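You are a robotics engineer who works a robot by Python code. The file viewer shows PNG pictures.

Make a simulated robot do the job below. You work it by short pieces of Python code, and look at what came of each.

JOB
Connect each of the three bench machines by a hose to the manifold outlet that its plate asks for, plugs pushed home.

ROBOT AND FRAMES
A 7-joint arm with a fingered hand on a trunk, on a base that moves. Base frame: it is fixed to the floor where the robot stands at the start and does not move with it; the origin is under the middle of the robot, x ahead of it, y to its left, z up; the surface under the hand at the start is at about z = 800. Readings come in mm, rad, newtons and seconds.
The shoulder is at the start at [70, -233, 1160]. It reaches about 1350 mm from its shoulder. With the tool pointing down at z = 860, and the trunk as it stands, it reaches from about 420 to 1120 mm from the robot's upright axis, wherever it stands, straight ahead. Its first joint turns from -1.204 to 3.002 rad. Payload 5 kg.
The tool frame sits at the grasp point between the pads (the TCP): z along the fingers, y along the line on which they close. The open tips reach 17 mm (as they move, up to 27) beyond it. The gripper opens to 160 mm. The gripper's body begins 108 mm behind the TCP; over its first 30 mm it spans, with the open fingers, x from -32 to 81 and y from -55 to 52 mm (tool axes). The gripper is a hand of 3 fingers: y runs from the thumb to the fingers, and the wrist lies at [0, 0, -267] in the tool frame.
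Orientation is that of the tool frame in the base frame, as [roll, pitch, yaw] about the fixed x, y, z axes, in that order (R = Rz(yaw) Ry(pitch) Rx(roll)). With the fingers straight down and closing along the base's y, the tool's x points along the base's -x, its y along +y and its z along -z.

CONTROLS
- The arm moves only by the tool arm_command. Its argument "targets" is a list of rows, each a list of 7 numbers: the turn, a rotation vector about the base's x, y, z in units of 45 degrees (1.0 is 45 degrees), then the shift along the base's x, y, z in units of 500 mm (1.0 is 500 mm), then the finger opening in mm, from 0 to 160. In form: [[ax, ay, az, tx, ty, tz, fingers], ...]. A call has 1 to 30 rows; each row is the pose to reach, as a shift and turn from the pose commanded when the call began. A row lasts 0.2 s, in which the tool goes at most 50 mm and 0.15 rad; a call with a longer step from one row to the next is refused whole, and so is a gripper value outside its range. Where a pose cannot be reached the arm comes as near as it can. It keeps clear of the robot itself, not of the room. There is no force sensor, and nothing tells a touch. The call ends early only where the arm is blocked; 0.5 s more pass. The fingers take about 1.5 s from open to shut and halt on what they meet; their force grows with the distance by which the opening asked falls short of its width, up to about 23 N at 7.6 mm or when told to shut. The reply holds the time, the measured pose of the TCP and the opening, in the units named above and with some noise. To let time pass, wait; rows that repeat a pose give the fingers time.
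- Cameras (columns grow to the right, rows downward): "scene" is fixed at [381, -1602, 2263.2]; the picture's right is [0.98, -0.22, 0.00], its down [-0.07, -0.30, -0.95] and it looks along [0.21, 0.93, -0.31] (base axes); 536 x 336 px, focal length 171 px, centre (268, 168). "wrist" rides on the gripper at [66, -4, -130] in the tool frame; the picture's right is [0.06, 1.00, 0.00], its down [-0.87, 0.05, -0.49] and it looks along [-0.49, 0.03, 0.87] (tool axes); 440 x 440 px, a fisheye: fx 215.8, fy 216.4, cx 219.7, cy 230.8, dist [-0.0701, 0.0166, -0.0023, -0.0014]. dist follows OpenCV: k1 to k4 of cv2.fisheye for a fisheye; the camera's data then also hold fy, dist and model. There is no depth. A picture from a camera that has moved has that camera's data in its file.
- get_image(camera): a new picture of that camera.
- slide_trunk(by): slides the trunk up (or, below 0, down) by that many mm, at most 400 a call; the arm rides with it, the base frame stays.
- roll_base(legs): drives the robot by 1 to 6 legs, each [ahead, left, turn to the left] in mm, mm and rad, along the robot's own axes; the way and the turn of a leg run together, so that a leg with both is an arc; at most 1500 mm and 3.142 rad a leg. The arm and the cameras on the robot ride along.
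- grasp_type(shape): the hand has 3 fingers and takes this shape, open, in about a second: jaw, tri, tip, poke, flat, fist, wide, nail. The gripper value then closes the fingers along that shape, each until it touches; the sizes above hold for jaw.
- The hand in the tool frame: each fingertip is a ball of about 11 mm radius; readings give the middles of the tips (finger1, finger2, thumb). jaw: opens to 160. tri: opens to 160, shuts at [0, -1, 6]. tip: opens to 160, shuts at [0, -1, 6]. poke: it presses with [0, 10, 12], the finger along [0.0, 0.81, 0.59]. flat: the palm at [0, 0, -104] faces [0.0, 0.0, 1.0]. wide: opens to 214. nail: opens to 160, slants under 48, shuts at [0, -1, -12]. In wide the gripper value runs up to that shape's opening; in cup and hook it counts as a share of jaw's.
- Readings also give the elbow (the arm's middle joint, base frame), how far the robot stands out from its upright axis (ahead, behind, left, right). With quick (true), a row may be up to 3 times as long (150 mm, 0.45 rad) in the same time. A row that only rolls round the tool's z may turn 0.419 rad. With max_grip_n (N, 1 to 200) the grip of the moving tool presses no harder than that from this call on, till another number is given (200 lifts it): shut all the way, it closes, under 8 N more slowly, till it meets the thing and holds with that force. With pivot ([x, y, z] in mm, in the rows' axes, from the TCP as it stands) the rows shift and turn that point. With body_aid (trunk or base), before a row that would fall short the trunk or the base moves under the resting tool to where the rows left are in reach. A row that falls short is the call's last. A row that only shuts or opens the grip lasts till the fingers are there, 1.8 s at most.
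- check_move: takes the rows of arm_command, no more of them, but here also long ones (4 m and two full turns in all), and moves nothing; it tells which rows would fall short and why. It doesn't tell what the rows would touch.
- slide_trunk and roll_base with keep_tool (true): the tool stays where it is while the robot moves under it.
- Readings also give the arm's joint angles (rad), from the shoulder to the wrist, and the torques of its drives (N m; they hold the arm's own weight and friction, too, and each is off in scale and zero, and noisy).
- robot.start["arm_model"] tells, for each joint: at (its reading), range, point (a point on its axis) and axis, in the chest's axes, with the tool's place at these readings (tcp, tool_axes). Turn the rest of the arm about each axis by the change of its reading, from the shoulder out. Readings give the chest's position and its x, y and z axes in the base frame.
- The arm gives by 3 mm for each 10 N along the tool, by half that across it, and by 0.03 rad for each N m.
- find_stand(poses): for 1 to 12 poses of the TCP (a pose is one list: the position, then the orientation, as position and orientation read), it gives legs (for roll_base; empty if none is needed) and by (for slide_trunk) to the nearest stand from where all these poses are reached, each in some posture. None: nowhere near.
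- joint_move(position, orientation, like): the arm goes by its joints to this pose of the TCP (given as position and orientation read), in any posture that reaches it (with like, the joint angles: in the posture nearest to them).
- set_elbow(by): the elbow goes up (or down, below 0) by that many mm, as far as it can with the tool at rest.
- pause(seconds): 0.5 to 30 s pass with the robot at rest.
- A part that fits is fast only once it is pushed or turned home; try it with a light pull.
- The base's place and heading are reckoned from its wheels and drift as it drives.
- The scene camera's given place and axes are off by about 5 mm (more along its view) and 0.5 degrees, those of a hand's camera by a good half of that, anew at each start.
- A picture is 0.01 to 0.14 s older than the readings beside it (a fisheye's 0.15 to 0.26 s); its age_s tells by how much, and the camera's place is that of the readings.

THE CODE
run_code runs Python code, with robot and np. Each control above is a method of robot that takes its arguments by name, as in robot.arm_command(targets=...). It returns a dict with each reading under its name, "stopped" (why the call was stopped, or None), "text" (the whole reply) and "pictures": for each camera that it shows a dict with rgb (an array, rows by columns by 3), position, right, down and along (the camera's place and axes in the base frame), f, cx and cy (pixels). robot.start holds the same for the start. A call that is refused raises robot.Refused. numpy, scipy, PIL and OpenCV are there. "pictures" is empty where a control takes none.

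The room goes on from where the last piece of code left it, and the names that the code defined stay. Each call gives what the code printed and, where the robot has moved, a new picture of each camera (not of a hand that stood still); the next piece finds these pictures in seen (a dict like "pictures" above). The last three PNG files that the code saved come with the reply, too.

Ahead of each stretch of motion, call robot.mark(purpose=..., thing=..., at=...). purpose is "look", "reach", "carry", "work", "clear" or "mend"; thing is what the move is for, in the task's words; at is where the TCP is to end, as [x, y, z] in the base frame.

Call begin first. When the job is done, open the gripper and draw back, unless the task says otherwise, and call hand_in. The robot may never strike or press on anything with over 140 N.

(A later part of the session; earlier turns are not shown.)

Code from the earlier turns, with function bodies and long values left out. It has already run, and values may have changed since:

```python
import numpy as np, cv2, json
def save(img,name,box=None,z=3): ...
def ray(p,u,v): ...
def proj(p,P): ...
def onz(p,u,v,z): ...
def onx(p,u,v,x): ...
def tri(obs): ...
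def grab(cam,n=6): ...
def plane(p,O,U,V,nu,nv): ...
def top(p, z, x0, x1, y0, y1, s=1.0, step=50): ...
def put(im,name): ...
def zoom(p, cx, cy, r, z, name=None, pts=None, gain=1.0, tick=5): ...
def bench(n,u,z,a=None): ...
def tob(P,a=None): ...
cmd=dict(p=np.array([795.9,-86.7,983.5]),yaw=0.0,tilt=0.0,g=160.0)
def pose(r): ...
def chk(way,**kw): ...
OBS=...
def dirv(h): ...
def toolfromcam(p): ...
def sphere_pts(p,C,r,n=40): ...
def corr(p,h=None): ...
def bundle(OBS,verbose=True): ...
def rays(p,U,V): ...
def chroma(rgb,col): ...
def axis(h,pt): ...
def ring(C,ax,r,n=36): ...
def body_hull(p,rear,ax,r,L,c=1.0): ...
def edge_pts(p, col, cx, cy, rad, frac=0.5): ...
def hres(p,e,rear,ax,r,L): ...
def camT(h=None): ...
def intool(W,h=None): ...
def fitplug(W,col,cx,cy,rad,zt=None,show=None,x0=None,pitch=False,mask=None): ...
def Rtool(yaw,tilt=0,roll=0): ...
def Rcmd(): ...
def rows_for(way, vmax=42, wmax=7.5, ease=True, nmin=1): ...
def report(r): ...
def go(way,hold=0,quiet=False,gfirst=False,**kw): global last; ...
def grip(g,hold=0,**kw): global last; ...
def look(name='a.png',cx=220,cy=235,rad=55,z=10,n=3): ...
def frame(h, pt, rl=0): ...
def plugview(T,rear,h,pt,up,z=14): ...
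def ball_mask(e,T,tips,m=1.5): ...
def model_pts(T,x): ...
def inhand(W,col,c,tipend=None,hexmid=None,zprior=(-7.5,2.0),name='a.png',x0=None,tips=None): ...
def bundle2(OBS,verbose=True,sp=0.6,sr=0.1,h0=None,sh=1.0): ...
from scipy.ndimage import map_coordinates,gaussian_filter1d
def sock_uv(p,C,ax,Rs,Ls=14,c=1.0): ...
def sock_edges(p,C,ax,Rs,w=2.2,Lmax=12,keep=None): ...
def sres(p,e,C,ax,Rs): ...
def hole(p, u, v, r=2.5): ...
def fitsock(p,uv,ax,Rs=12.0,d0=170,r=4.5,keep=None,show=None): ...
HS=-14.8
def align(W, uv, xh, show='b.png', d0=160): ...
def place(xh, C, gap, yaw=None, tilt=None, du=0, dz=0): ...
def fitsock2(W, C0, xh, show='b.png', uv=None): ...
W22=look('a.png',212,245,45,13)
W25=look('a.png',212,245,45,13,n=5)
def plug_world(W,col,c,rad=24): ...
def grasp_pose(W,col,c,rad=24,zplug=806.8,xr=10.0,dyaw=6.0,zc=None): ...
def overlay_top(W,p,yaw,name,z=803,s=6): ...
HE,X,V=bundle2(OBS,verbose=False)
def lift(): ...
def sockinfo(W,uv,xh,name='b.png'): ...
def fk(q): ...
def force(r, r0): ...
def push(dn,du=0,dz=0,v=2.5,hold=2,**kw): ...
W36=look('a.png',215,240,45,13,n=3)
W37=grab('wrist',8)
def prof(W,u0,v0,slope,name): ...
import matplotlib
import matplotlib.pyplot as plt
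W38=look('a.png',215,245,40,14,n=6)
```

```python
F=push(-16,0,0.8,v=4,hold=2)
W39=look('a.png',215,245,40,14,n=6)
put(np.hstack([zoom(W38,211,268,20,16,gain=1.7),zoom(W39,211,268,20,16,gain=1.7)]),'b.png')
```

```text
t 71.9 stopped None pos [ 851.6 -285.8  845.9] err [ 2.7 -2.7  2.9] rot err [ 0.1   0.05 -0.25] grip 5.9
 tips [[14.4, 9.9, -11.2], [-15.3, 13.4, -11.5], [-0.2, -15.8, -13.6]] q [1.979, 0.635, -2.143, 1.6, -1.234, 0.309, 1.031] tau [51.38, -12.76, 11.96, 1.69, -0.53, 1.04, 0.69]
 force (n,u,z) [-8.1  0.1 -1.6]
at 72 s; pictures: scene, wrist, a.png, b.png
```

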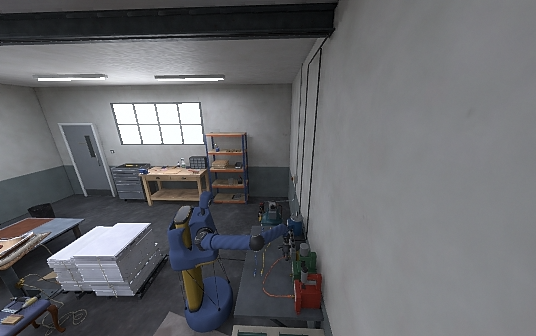

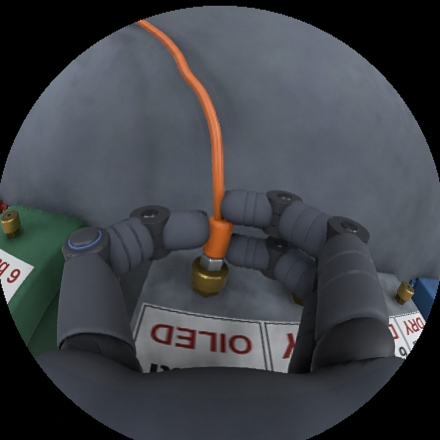

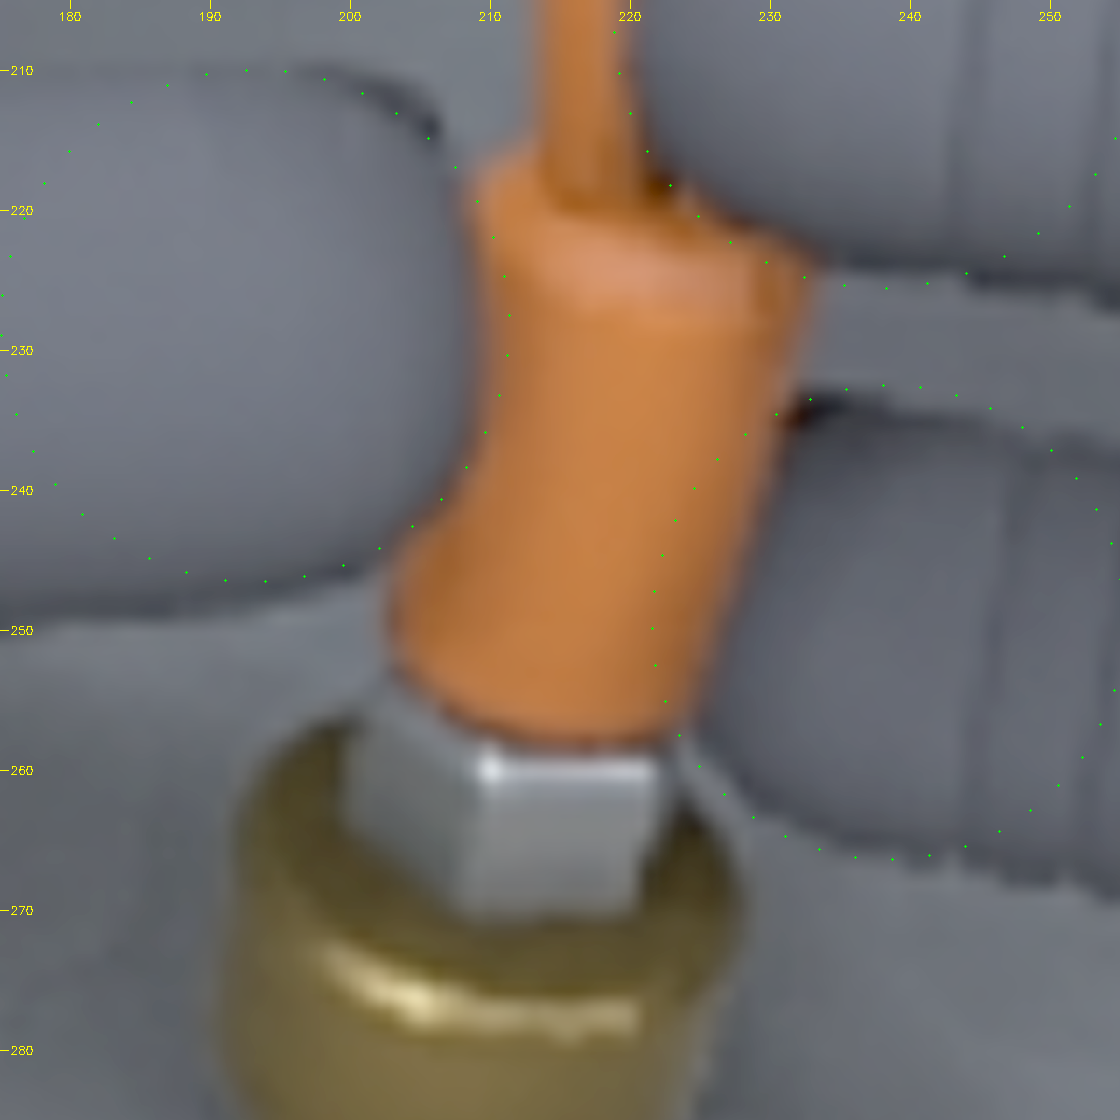

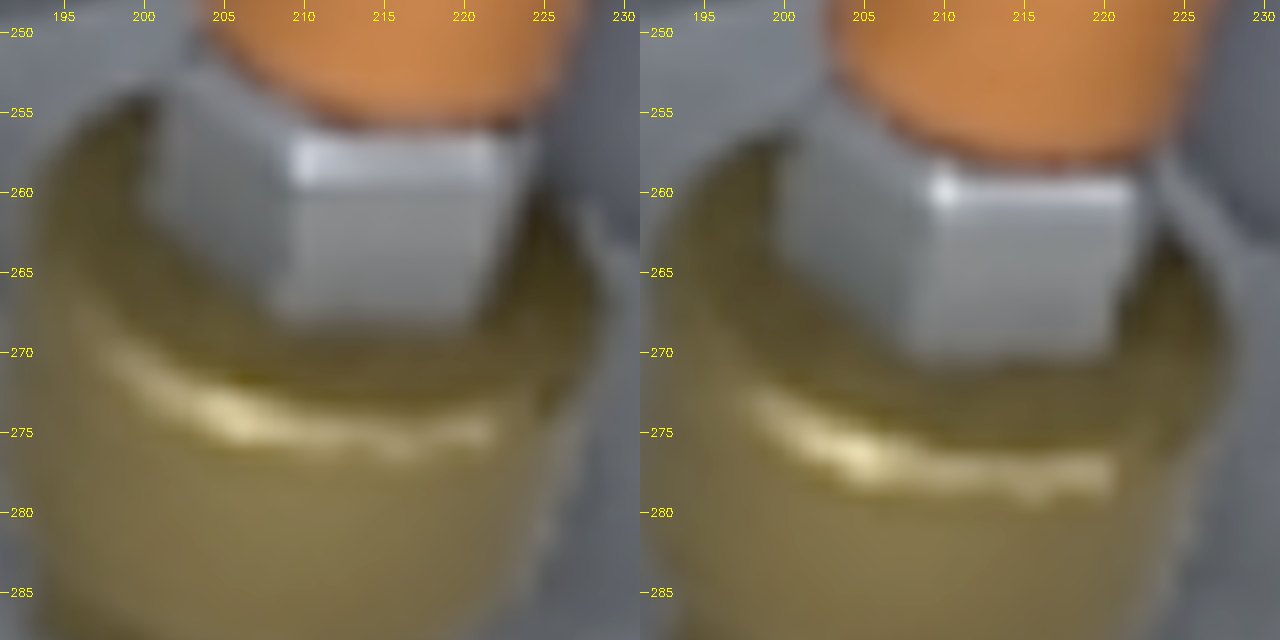

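```python
robot.mark(purpose='clear',thing='orange plug in the 6 bar OILED outlet',at=[float(v) for v in cmd['p']+[0,0,30]])
p0=cmd['p'].copy()
r=go([(p0+bench(3,0,0,HS),cmd['yaw'],0,30),(p0+bench(5.5,0,6.5,HS),cmd['yaw']+0.6,-1,30)],vmax=4,ease=False,hold=2,gfirst=True,max_grip_n=200)
W40=look('a.png',212,245,45,13,n=8)
put(np.hstack([zoom(W25,213,250,40,8,gain=1.5),zoom(W40,213,250,40,8,gain=1.5)]),'b.png')
put(np.hstack([zoom(W25,211,261,20,16,gain=1.7),zoom(W40,211,261,20,16,gain=1.7)]),'c.png')
```

```text
t 73.1 stopped None pos [ 853.4 -285.1  852. ] err [-0.9 -0.6  2.5] rot err [-0.05 -0.14 -0.05] grip 30.9
 tips [[15.6, 26.3, -11.7], [-15.7, 26.3, -12.1], [-0.5, -27.1, -13.2]] q [1.983, 0.625, -2.143, 1.576, -1.248, 0.333, 1.0] tau [54.57, -8.66, 12.66, -6.08, 0.56, -0.8, 0.74]
at 73 s; pictures: scene, wrist, a.png, b.png, c.png
```

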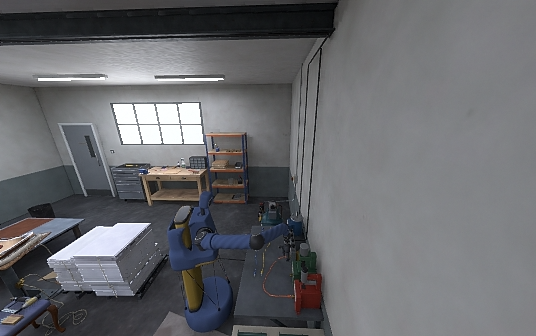

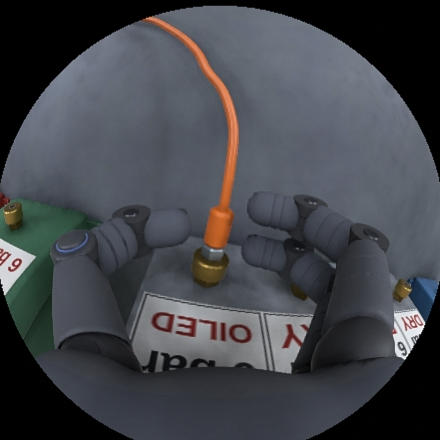

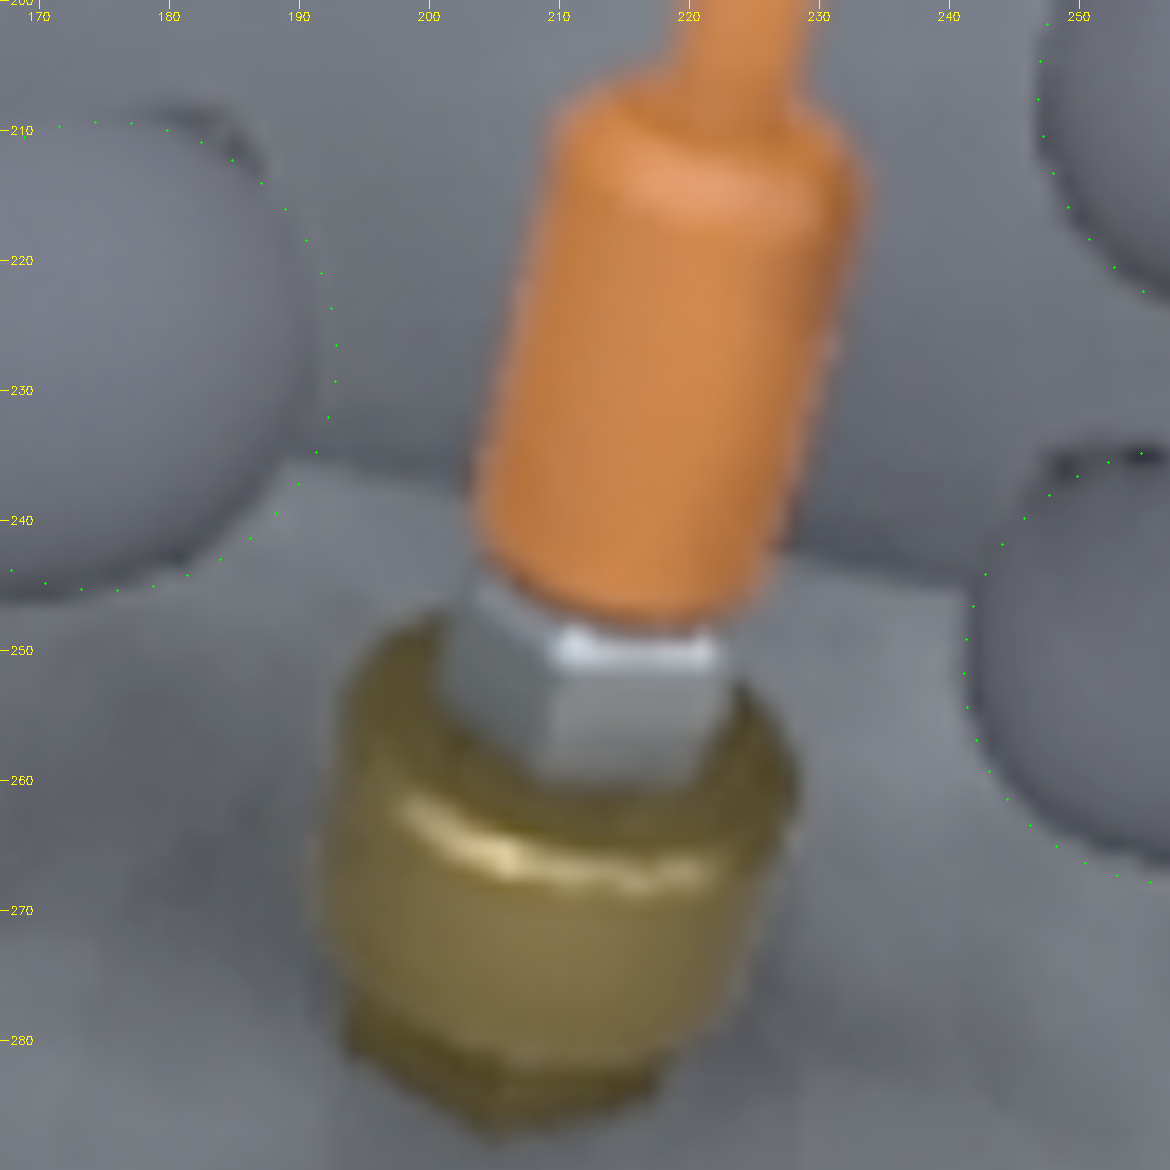

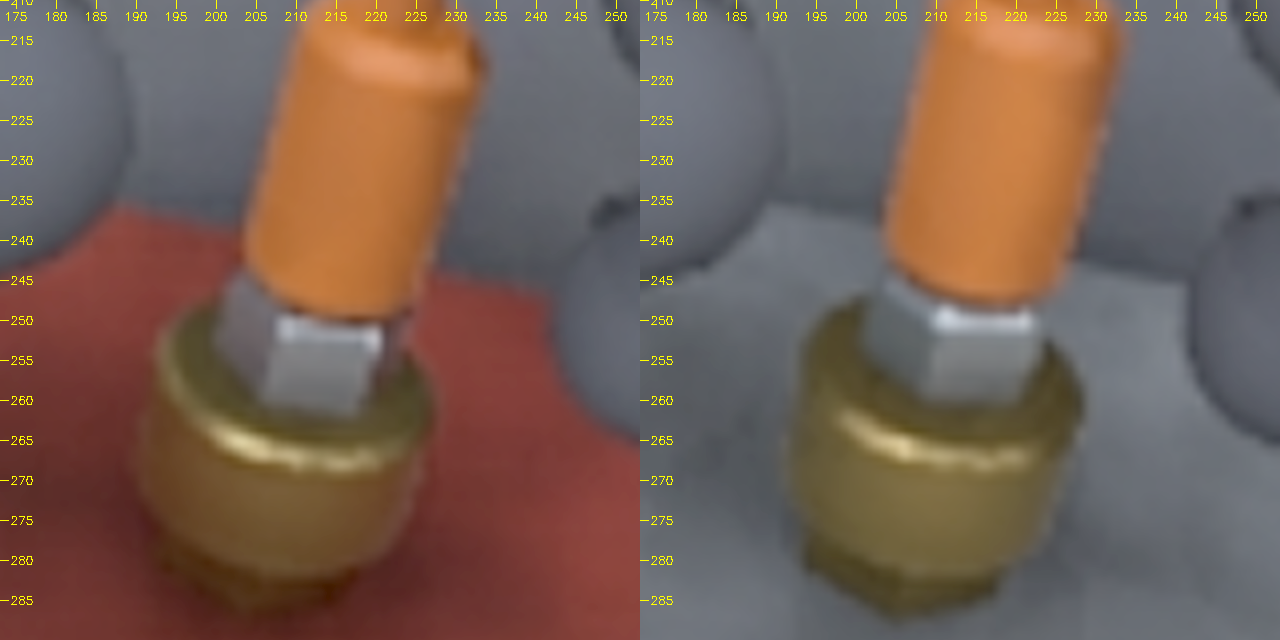

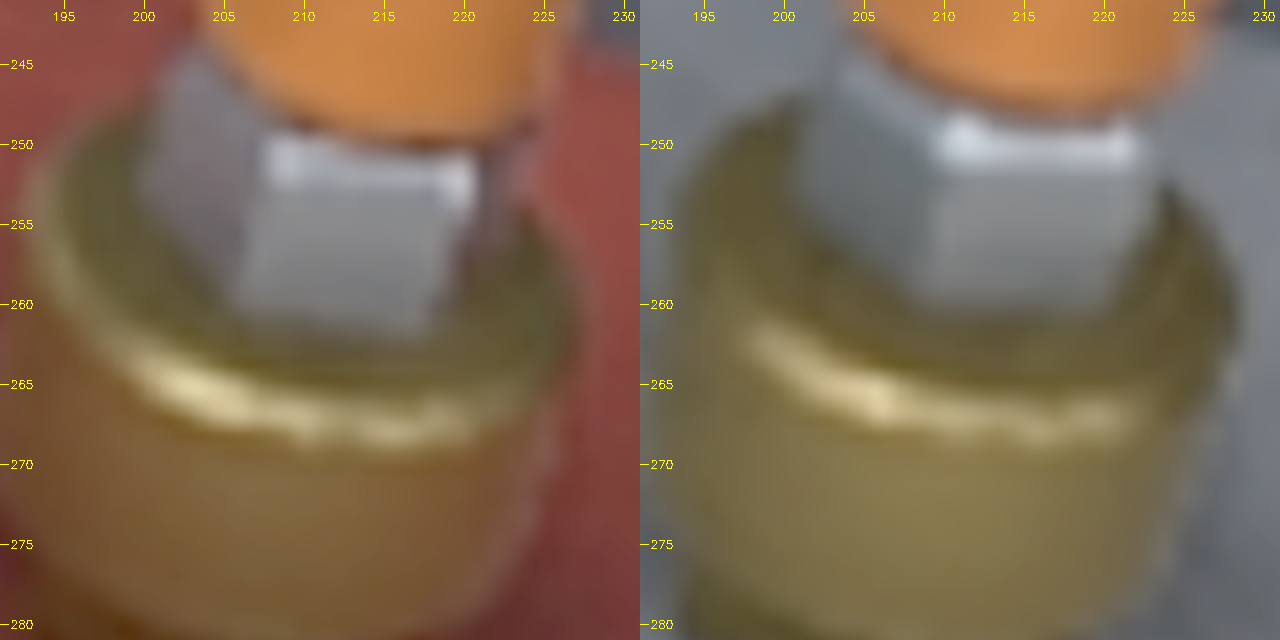

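```python
S3=grab('scene',10)
put(top(S3,805,450,1000,-800,400,1.15,100),'a.png')
zoom(S3,272,262,42,12,'b.png',gain=1.5,tick=10)
put(top(corr(W40,HE),803,560,900,-520,-100,2.5,50),'c.png')
```

```text
at 73 s; pictures: a.png, b.png, c.png
```

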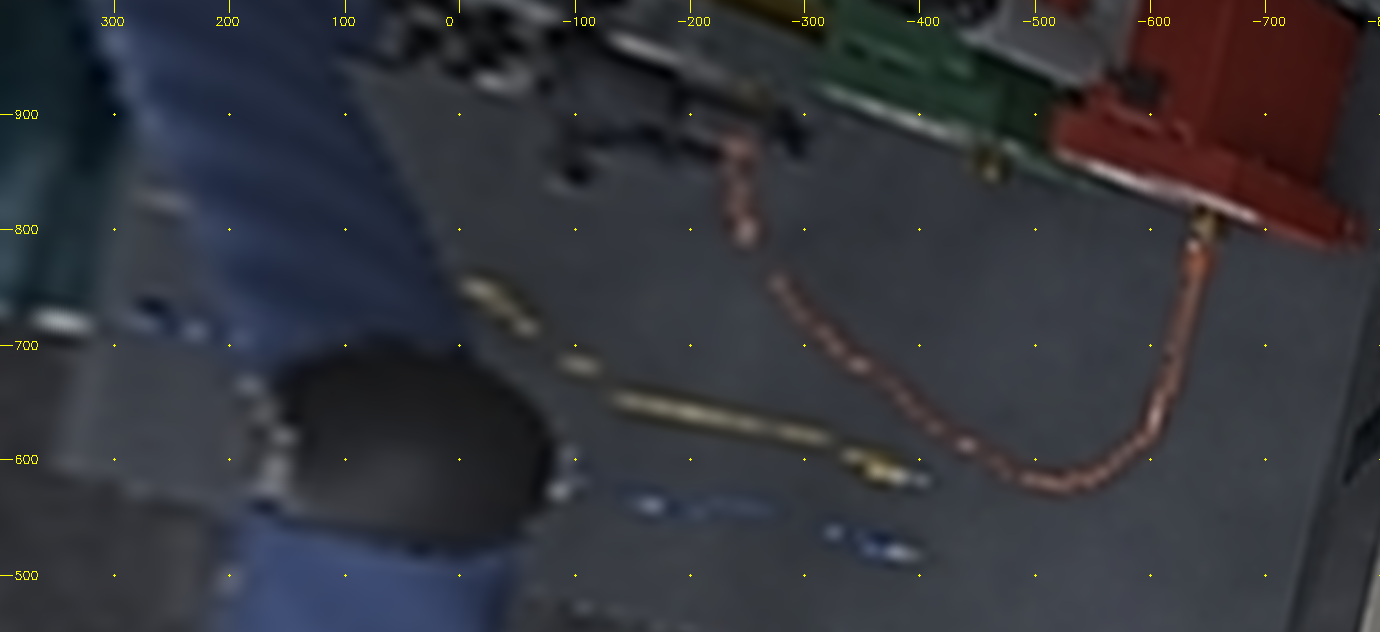

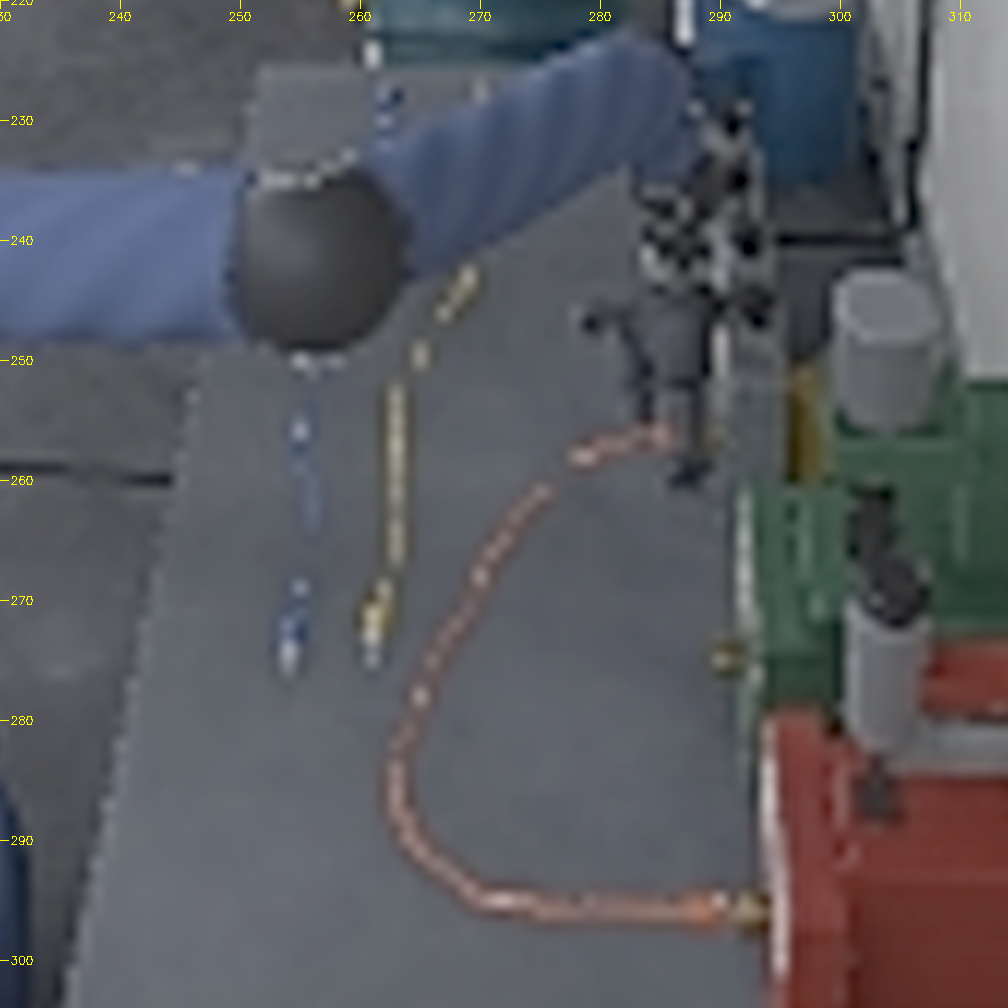

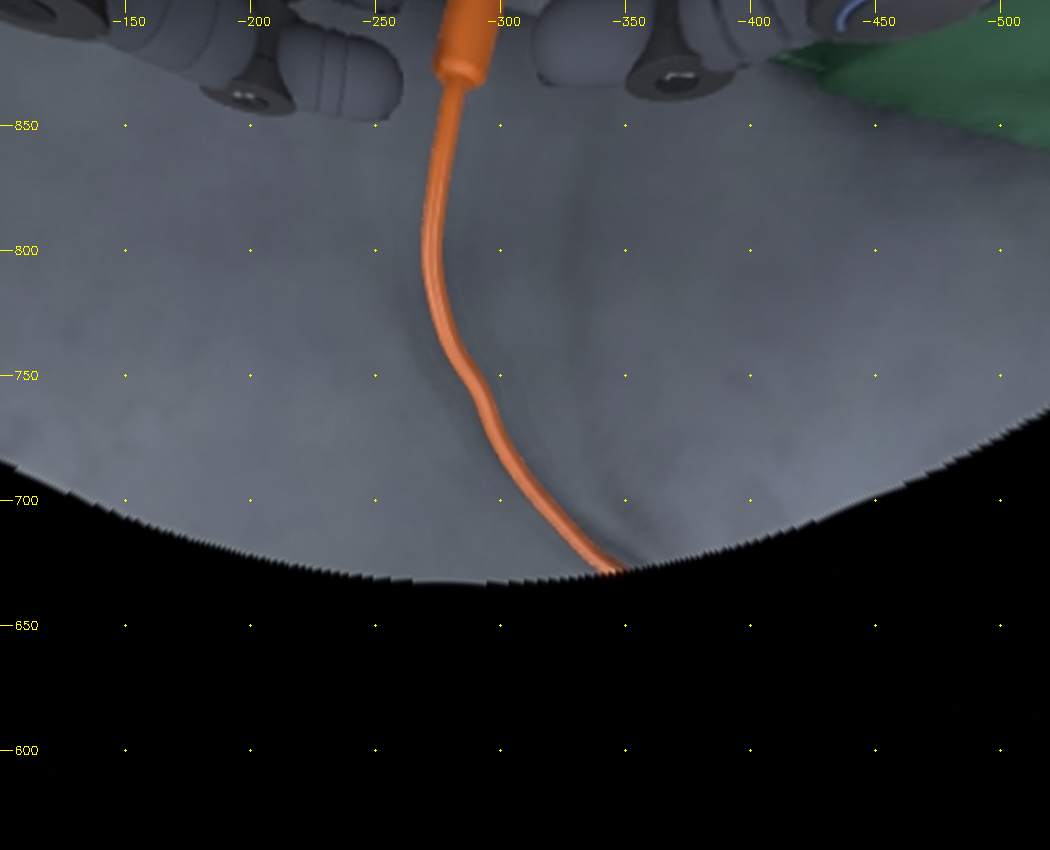

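```python
b0=tob(cmd['p'])
G=np.array([588.6,-358.0,0]); gy=-103.4
way=[(bench(b0[0]-5,b0[1],b0[2]+24),cmd['yaw'],-1,30),(bench(800,-100,895),-38,0,27),([G[0]+8,G[1]+2,858],-95,0,25),([G[0],G[1],838],gy,0,25)]
chk(way+[([G[0],G[1],795],gy,0,25)])
robot.mark(purpose='reach',thing='yellow hose, right plug',at=[588.6,-358.0,798])
r=go(way,hold=2)
W41=look('a.png',220,215,70,9)
```

```text
19 ['every row is in reach', 'fingertips at the last pose, as now bent (base frame): [[616.0, -350.0, 809.0], [609.0, -379.0, 809.0], [561.0, -352.0, 810.0]]']
t 77.8 stopped None pos [ 587.8 -358.   839.7] err [-0.8  0.   1.7] rot err [-0.08 -0.08  0.18] grip 26.0
 tips [[15.1, 23.7, -12.3], [-15.7, 22.8, -12.6], [0.0, -25.0, -13.5]] q [2.075, 1.058, -2.114, 2.239, -1.346, 0.122, 2.934] tau [34.7, -19.02, 12.6, -0.07, 0.58, -0.9, 0.64]
at 78 s; pictures: scene, wrist, a.png
```

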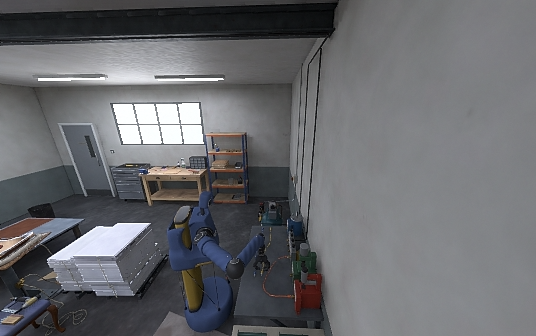

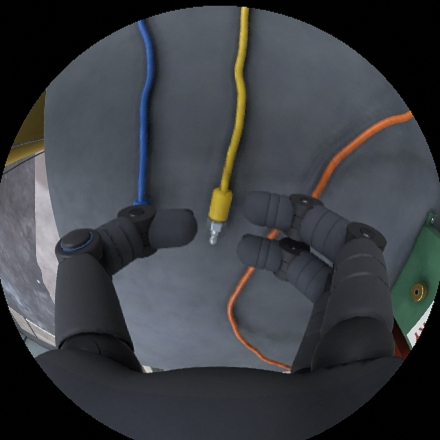

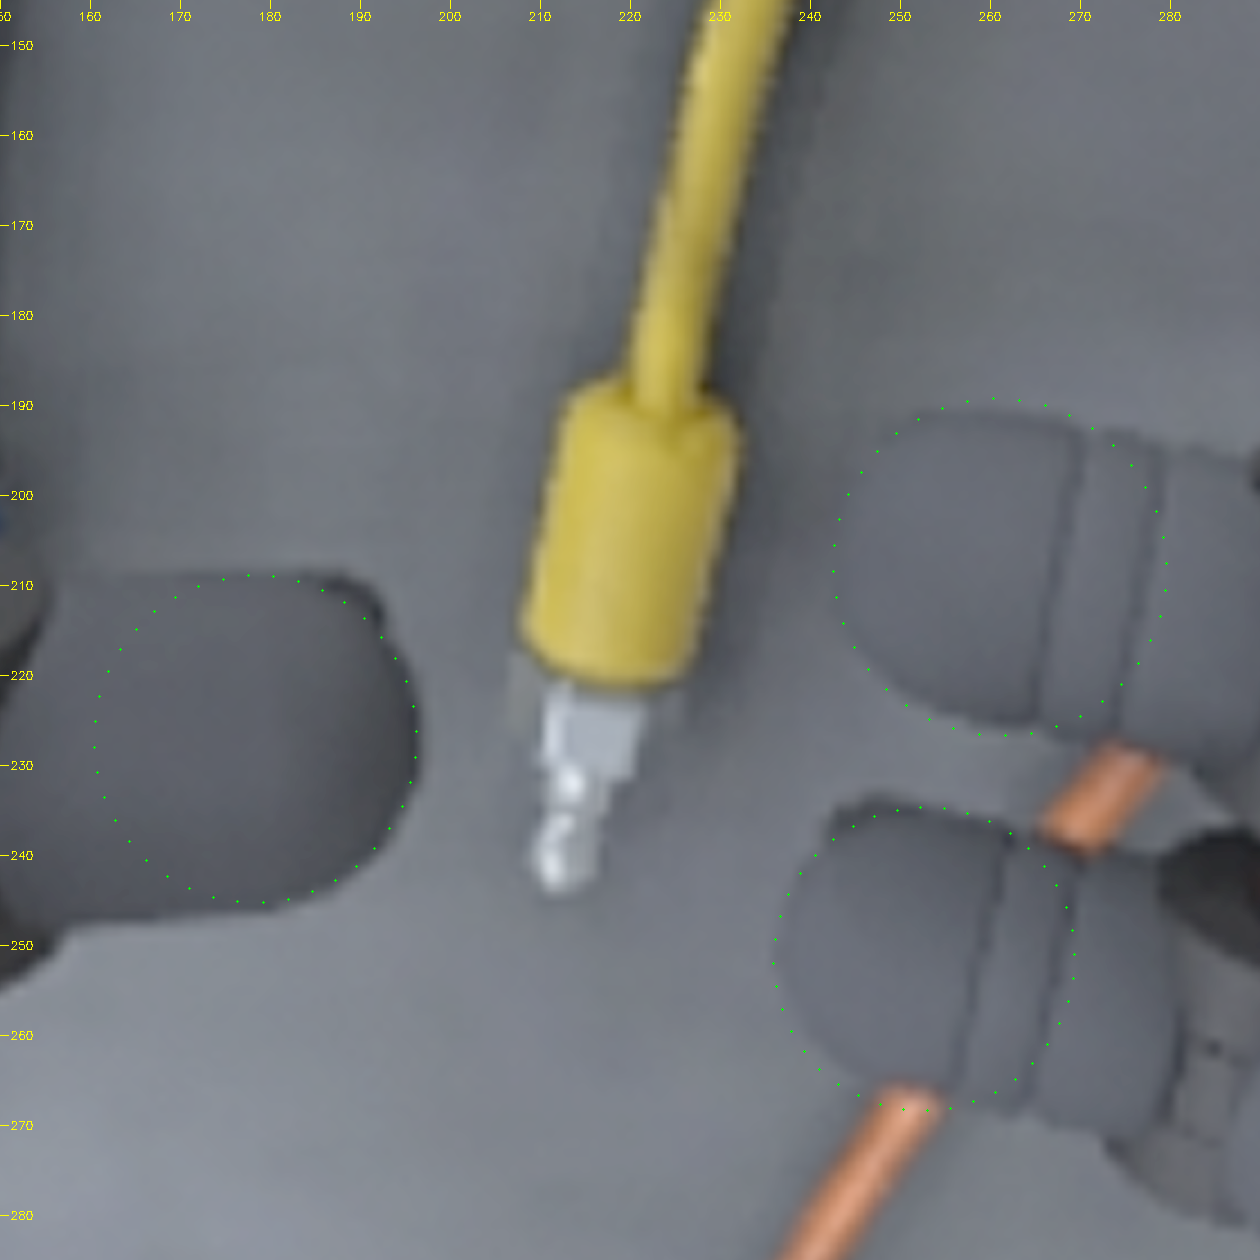

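```python
OBS['green'].append(('W41',*hole(W41,418,292.3,2.5)))
gp,gy=grasp_pose(W41,'yellow',(220,204.5),xr=7.8,dyaw=8.0)
overlay_top(W41,gp,gy,'b.png')
r=go([(gp+[0,0,18],gy,0,25),(gp,gy,0,25)],vmax=13,hold=2)
W42=look('a.png'); x,a=plug_world(W42,'yellow',(218,232),30)
```

```text
rear [ 9.1   2.28 33.44] dir [187.9   0. ] r,L 7.5 24.2 res 0.12 85
 measured z of plug 806.4 tool [ 586.5 -358.   839.8] err [-2.1  0.   1.8]
rear [ 9.03  2.24 33.02] dir [187.9   0. ] r,L 7.54 23.81 res 0.11 85
 heading -111.3 grasp [ 591.5 -357.4  795.3] -103.3
t 79.5 stopped None pos [ 589.5 -358.6  797.9] err [-2.  -1.2  2.6] rot err [-0.1  -0.19  0.08] grip 25.8
 tips [[15.1, 23.7, -12.3], [-15.7, 22.8, -12.6], [-0.1, -24.1, -12.8]] q [2.016, 1.049, -2.142, 2.224, -1.293, 0.054, 2.925] tau [32.93, -14.91, 10.38, 1.49, 0.5, -0.84, 0.75]
rear [ 6.84  0.51 -8.8 ] dir [187.4   0. ] r,L 7.5 24.2 res 0.16 85
 measured z of plug 807.2 tool [ 588.8 -357.1  798.4] err [-2.7  0.3  3.2]
at 80 s; pictures: scene, wrist, b.png, a.png
```

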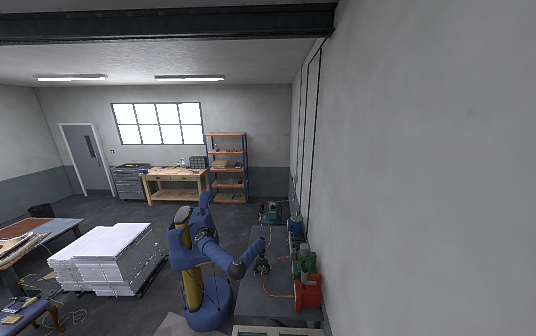

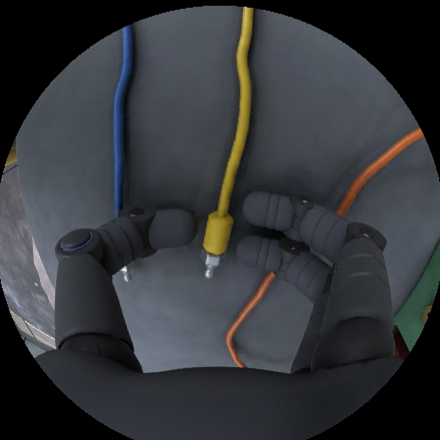

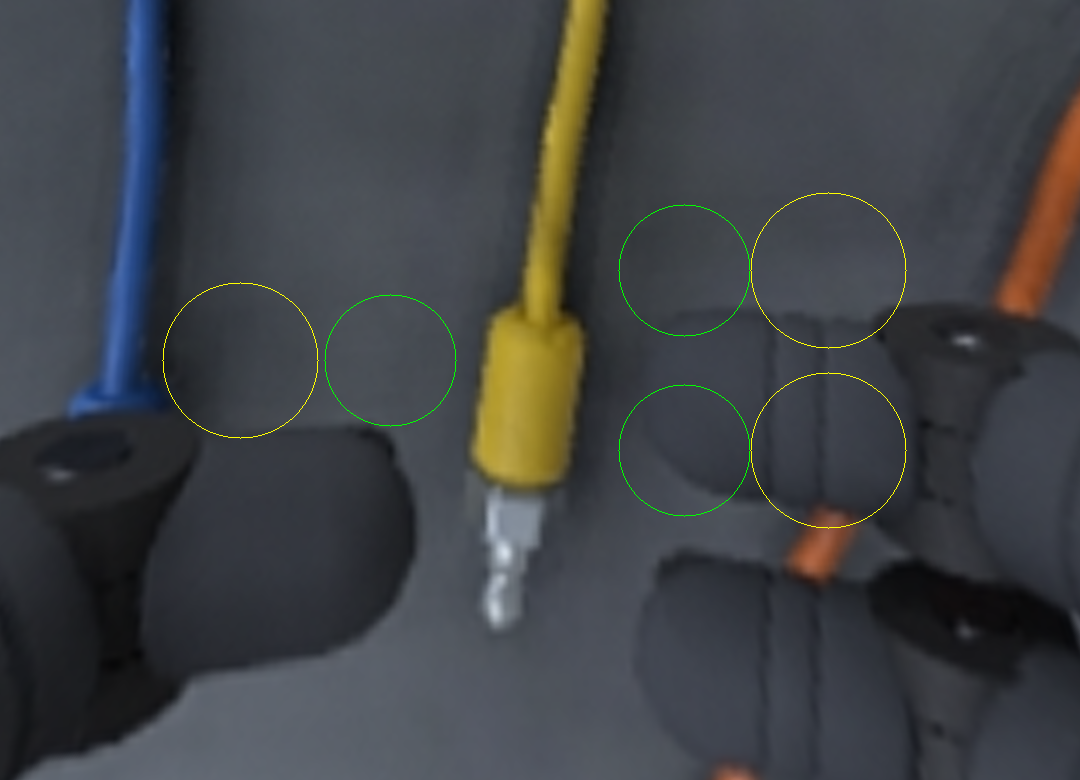

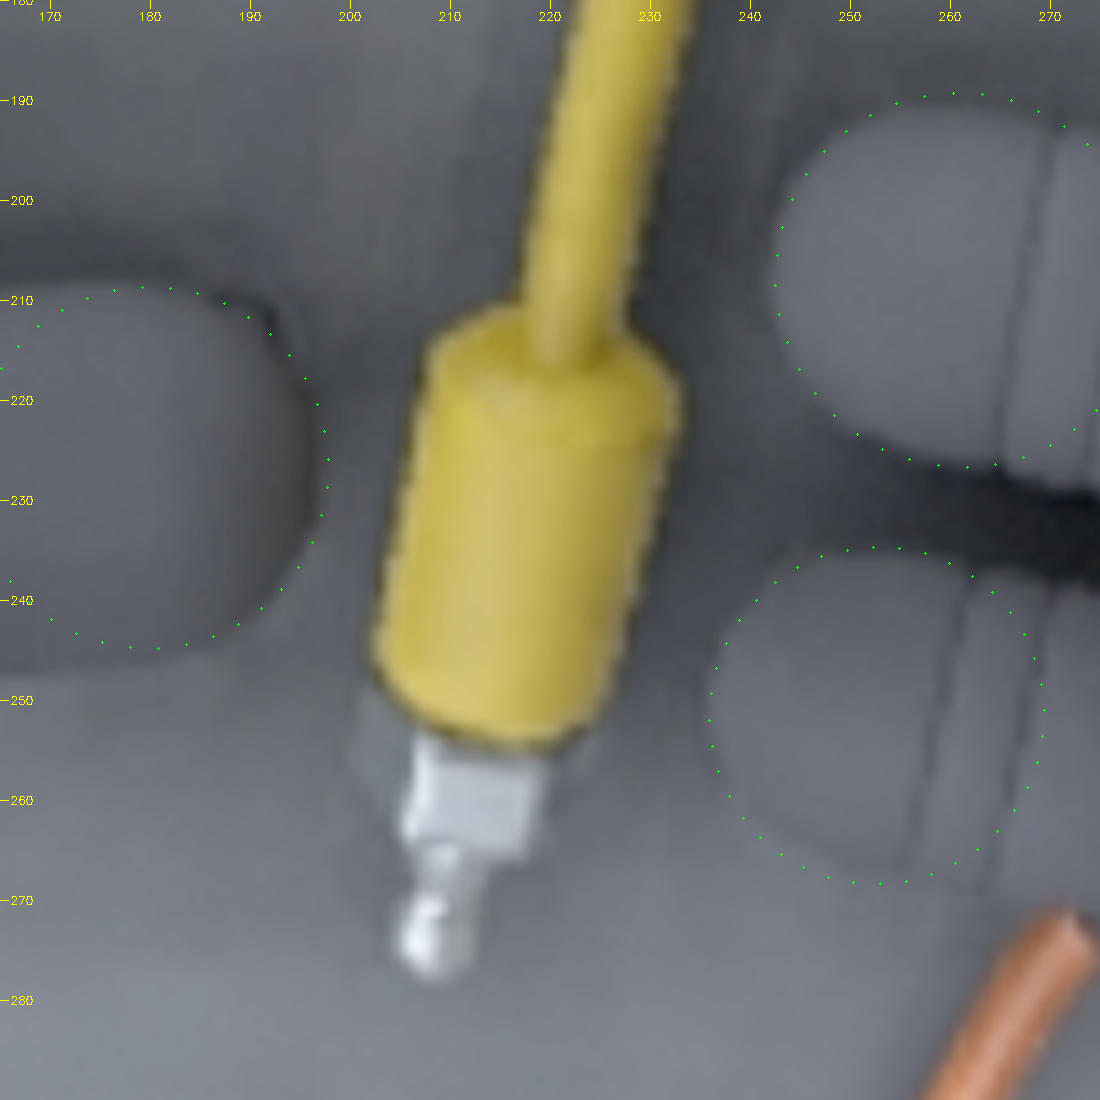

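```python
r=go([(cmd['p']+Rcmd().apply([-0.8,0,0]),cmd['yaw'],0,0)],nmin=1,hold=6,max_grip_n=12)
W43=look('b.png')
robot.mark(purpose='carry',thing='yellow hose plug to the button press',at=[775,-476,852])
if r['grip_width']>8: g=lift()
W44=look('a.png')
```

```text
t 81.4 stopped None pos [ 590.3 -359.6  798.1] err [-1.  -1.4  2.8] rot err [-0.1  -0.19  0.08] grip 8.1
 tips [[15.4, 12.1, -12.5], [-14.7, 14.7, -11.7], [-0.4, -16.9, -14.0]] q [2.014, 1.049, -2.142, 2.222, -1.295, 0.054, 2.923] tau [34.24, -16.13, 10.08, 1.69, 0.56, -0.65, 0.8]
t 82.6 stopped None pos [ 590.4 -359.4  819.5] err [-0.9 -1.2  2.2] rot err [-0.08 -0.08  0.08] grip 7.5
 tips [[15.4, 12.1, -12.5], [-14.8, 14.3, -11.5], [0.0, -17.1, -12.8]] q [2.063, 1.051, -2.143, 2.229, -1.314, 0.096, 2.927] tau [36.62, -18.84, 11.46, -0.7, 0.47, -0.75, 0.62]
at 83 s; pictures: scene, wrist, b.png, a.png
```

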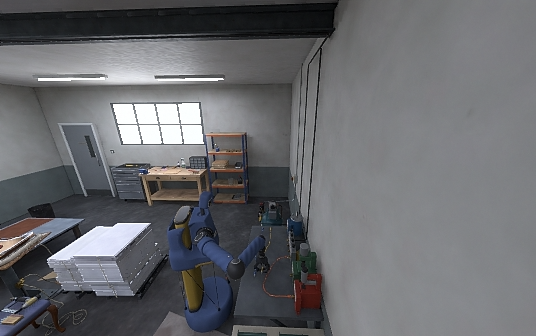

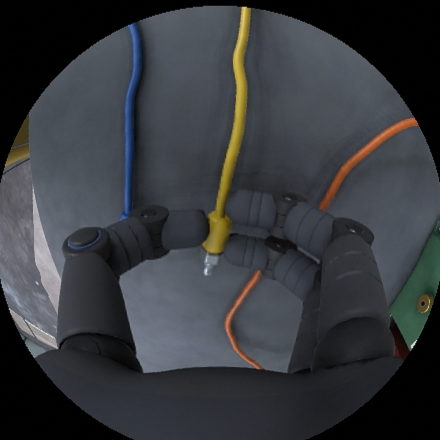

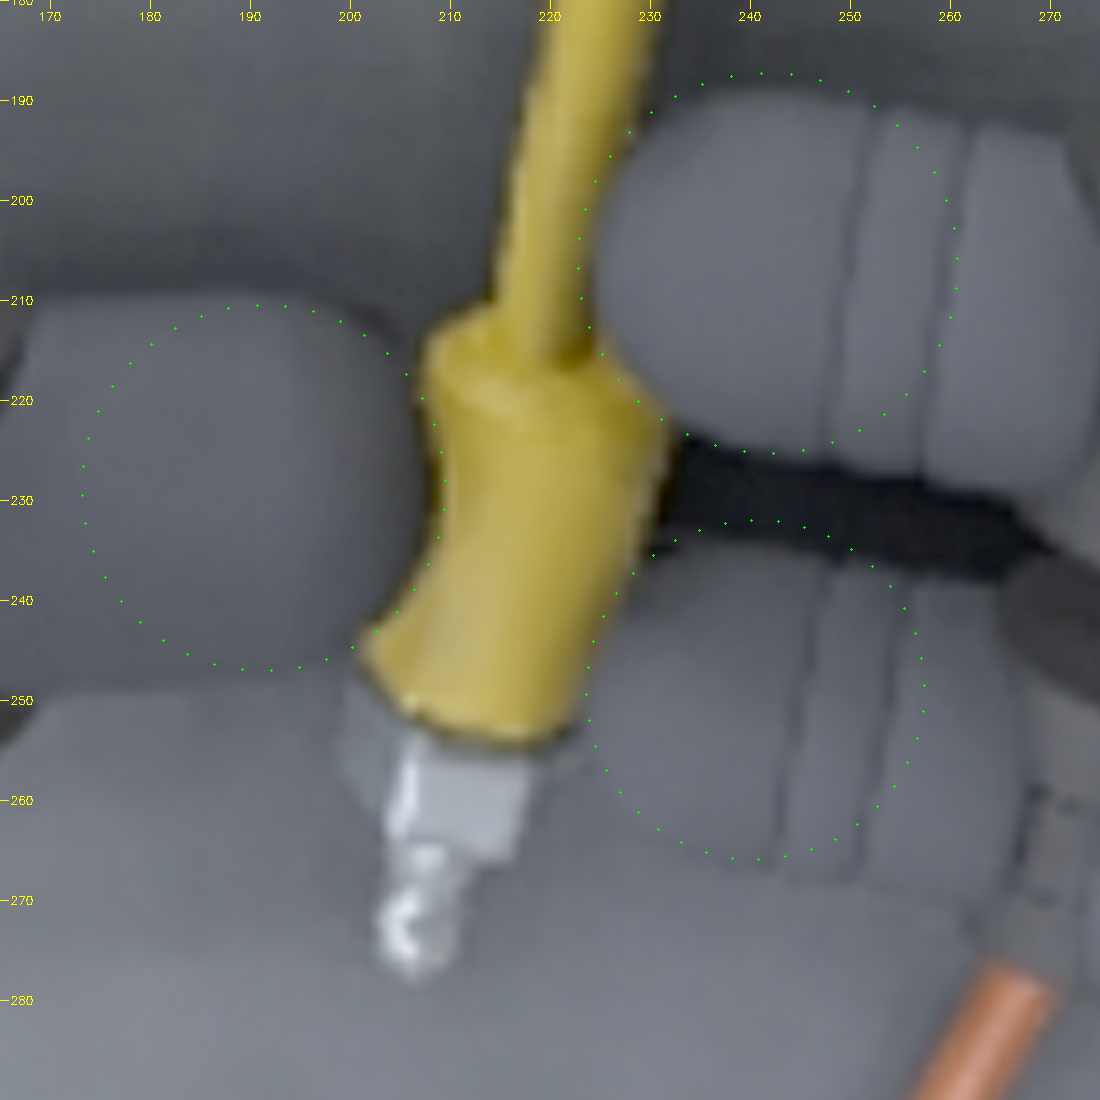

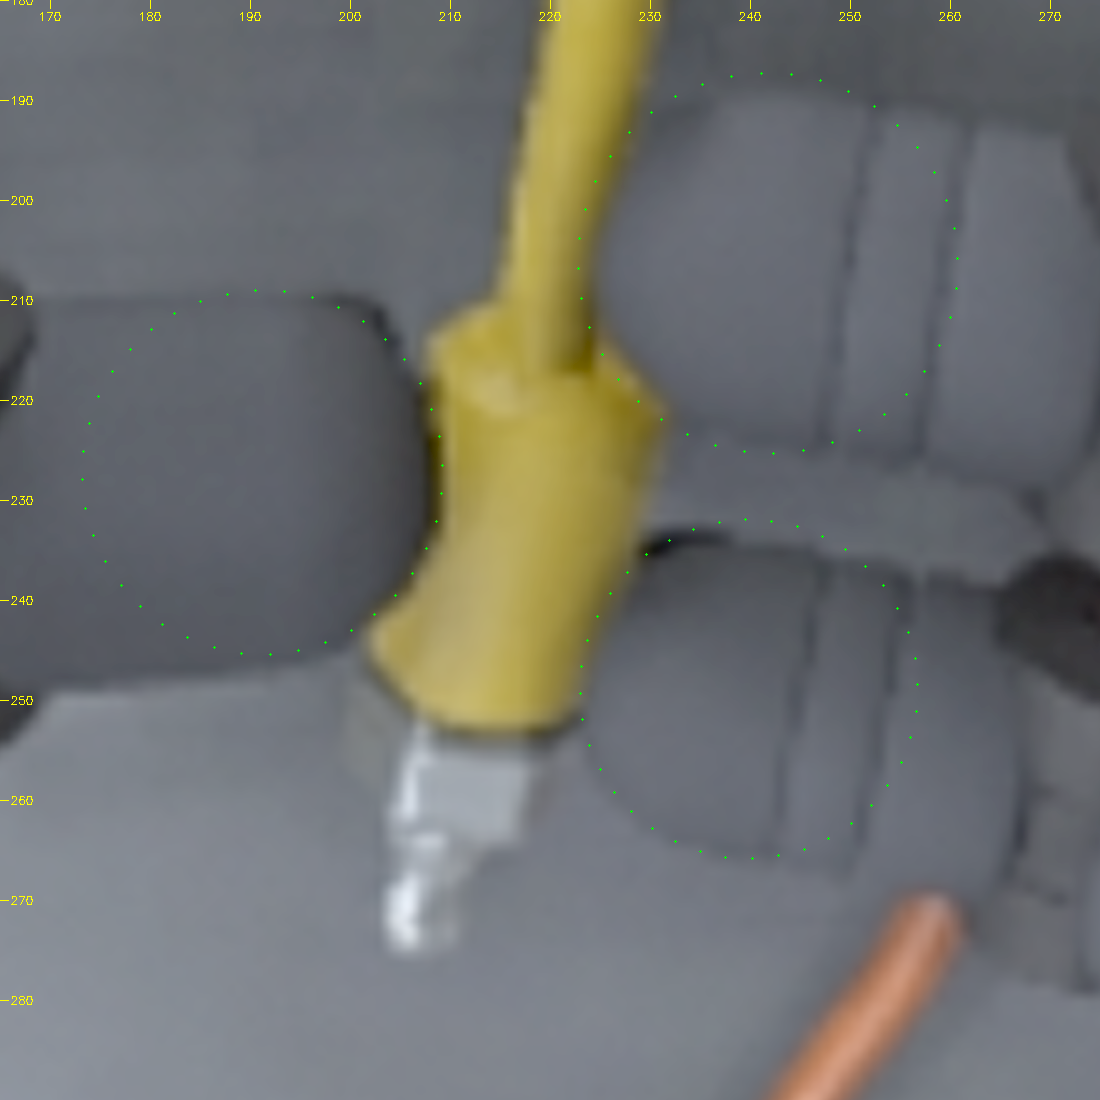

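```python
yaw=HS+9.5
M=bench(926.3,-258.8,857)
pre=M-14*dirv(HS)-Rtool(yaw).apply([-41.3,-7.0,-6.3]); print(tob(pre))
r=go([(bench(700,-215,850),-85,0,0),(bench(815,-262,853),-25,0,0),(pre,yaw,0,0)],vmax=22,wmax=7,hold=2)
W45=look('a.png',215,255,55,11,n=5)
```

```text
[ 870.41110636 -258.90755621  850.7       ]
t 86.5 stopped None pos [ 773.6 -475.3  850.6] err [-0.1  0.1 -0.1] rot err [-0.2   0.02 -0.29] grip 6.2
 tips [[14.7, 13.1, -10.9], [-14.8, 14.3, -11.5], [0.0, -17.1, -12.8]] q [2.108, 0.927, -2.269, 1.7, -1.274, 0.269, 0.801] tau [46.08, -20.53, 12.56, -4.48, 0.55, -0.98, 0.78]
at 87 s; pictures: scene, wrist, a.png
```

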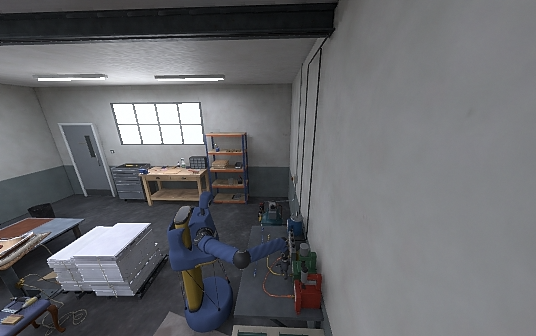

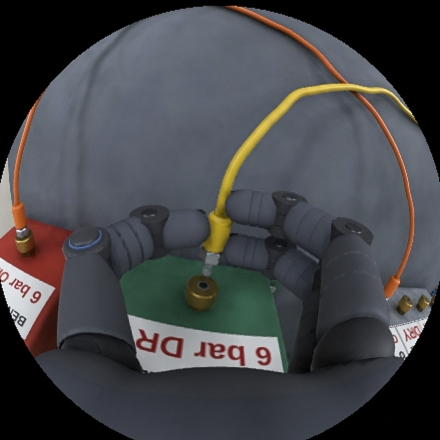

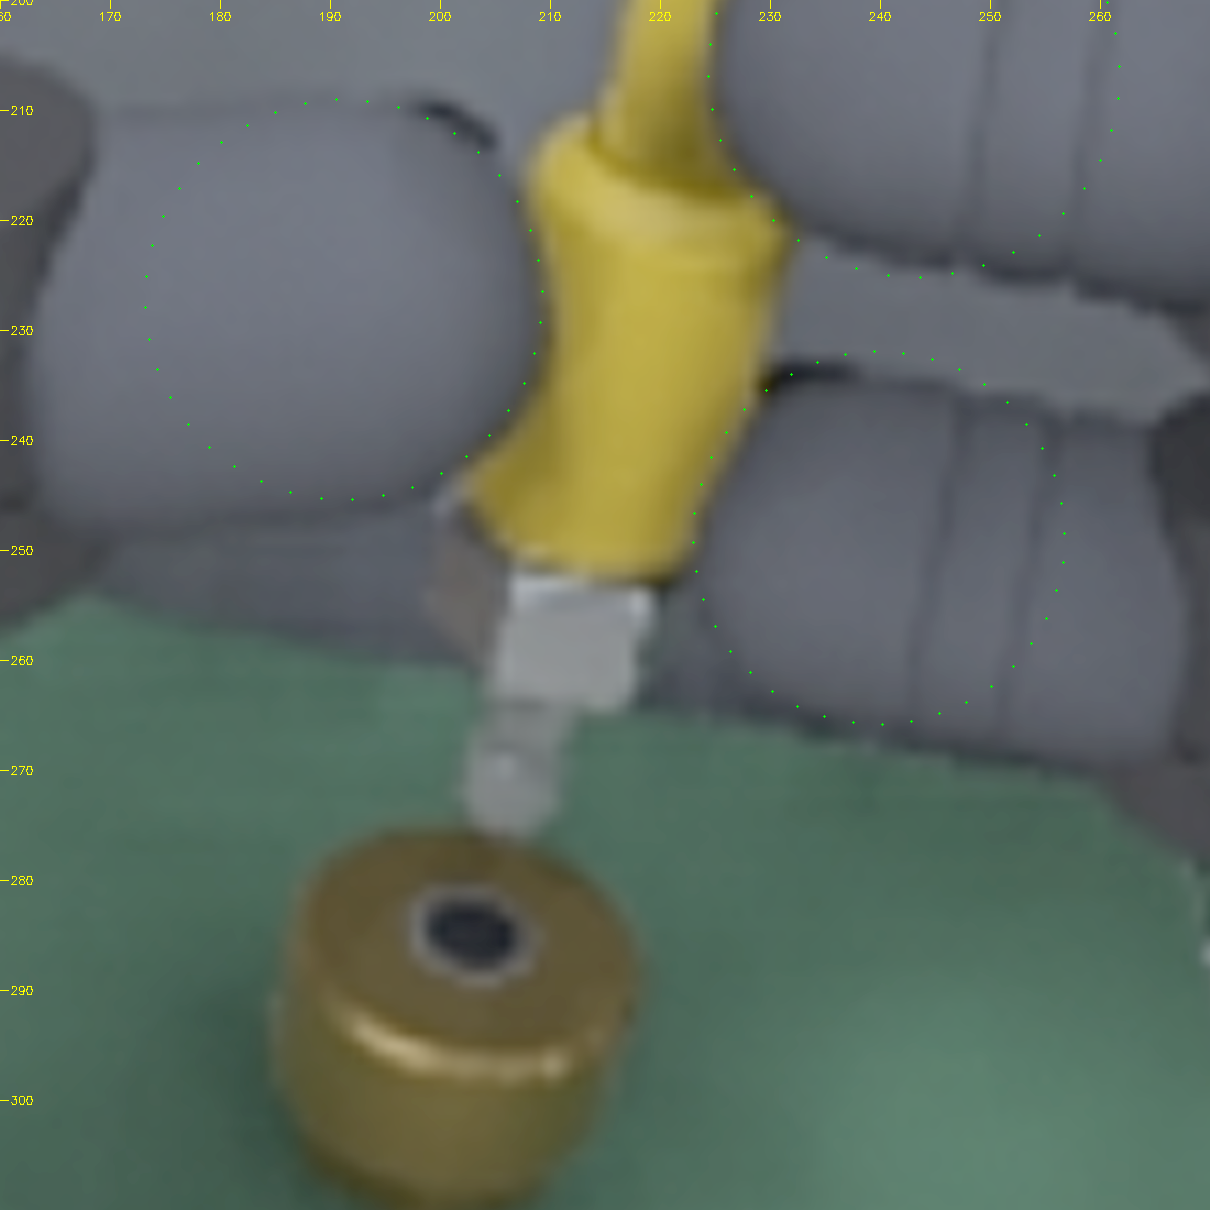

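```python
xh,tipT,_=inhand(W45,'yellow',(218,234),tipend=(205.6,276.3),hexmid=(210.3,264.2),zprior=(-7.0,1.0),x0=[7,0,-7,189,0])
o,d,Dd=sockinfo(W45,(203,285),xh)
```

```text
rear [ 6.4  1.  -6. ] dir,pitch(+ = tip down) [190.   -1.9] sd [0.6 0.1 0.9 0.3 0.7] tip [-41.3  -7.4  -7.6] n 34 res 0.37 [[205.7, 276.3], [209.8, 263.8]]
uv [203.01 284.69] size D 168.2 res 0.12 err [-2.2 -0.6  0.5]
165.2 tip-sock [-10.4   0.2  -0.6] cmd coords [ 922.8 -259.4  858.9] meas coords [ 920.6 -260.1  859.5]
168.2 tip-sock [-12.5  -0.1   1.5] cmd coords [ 924.9 -259.1  856.8] meas coords [ 922.7 -259.9  857.3]
171.2 tip-sock [-14.5  -0.3   3.7] cmd coords [ 927.  -258.9  854.6] meas coords [ 924.8 -259.7  855.2]
at 87 s; pictures: a.png, b.png
```

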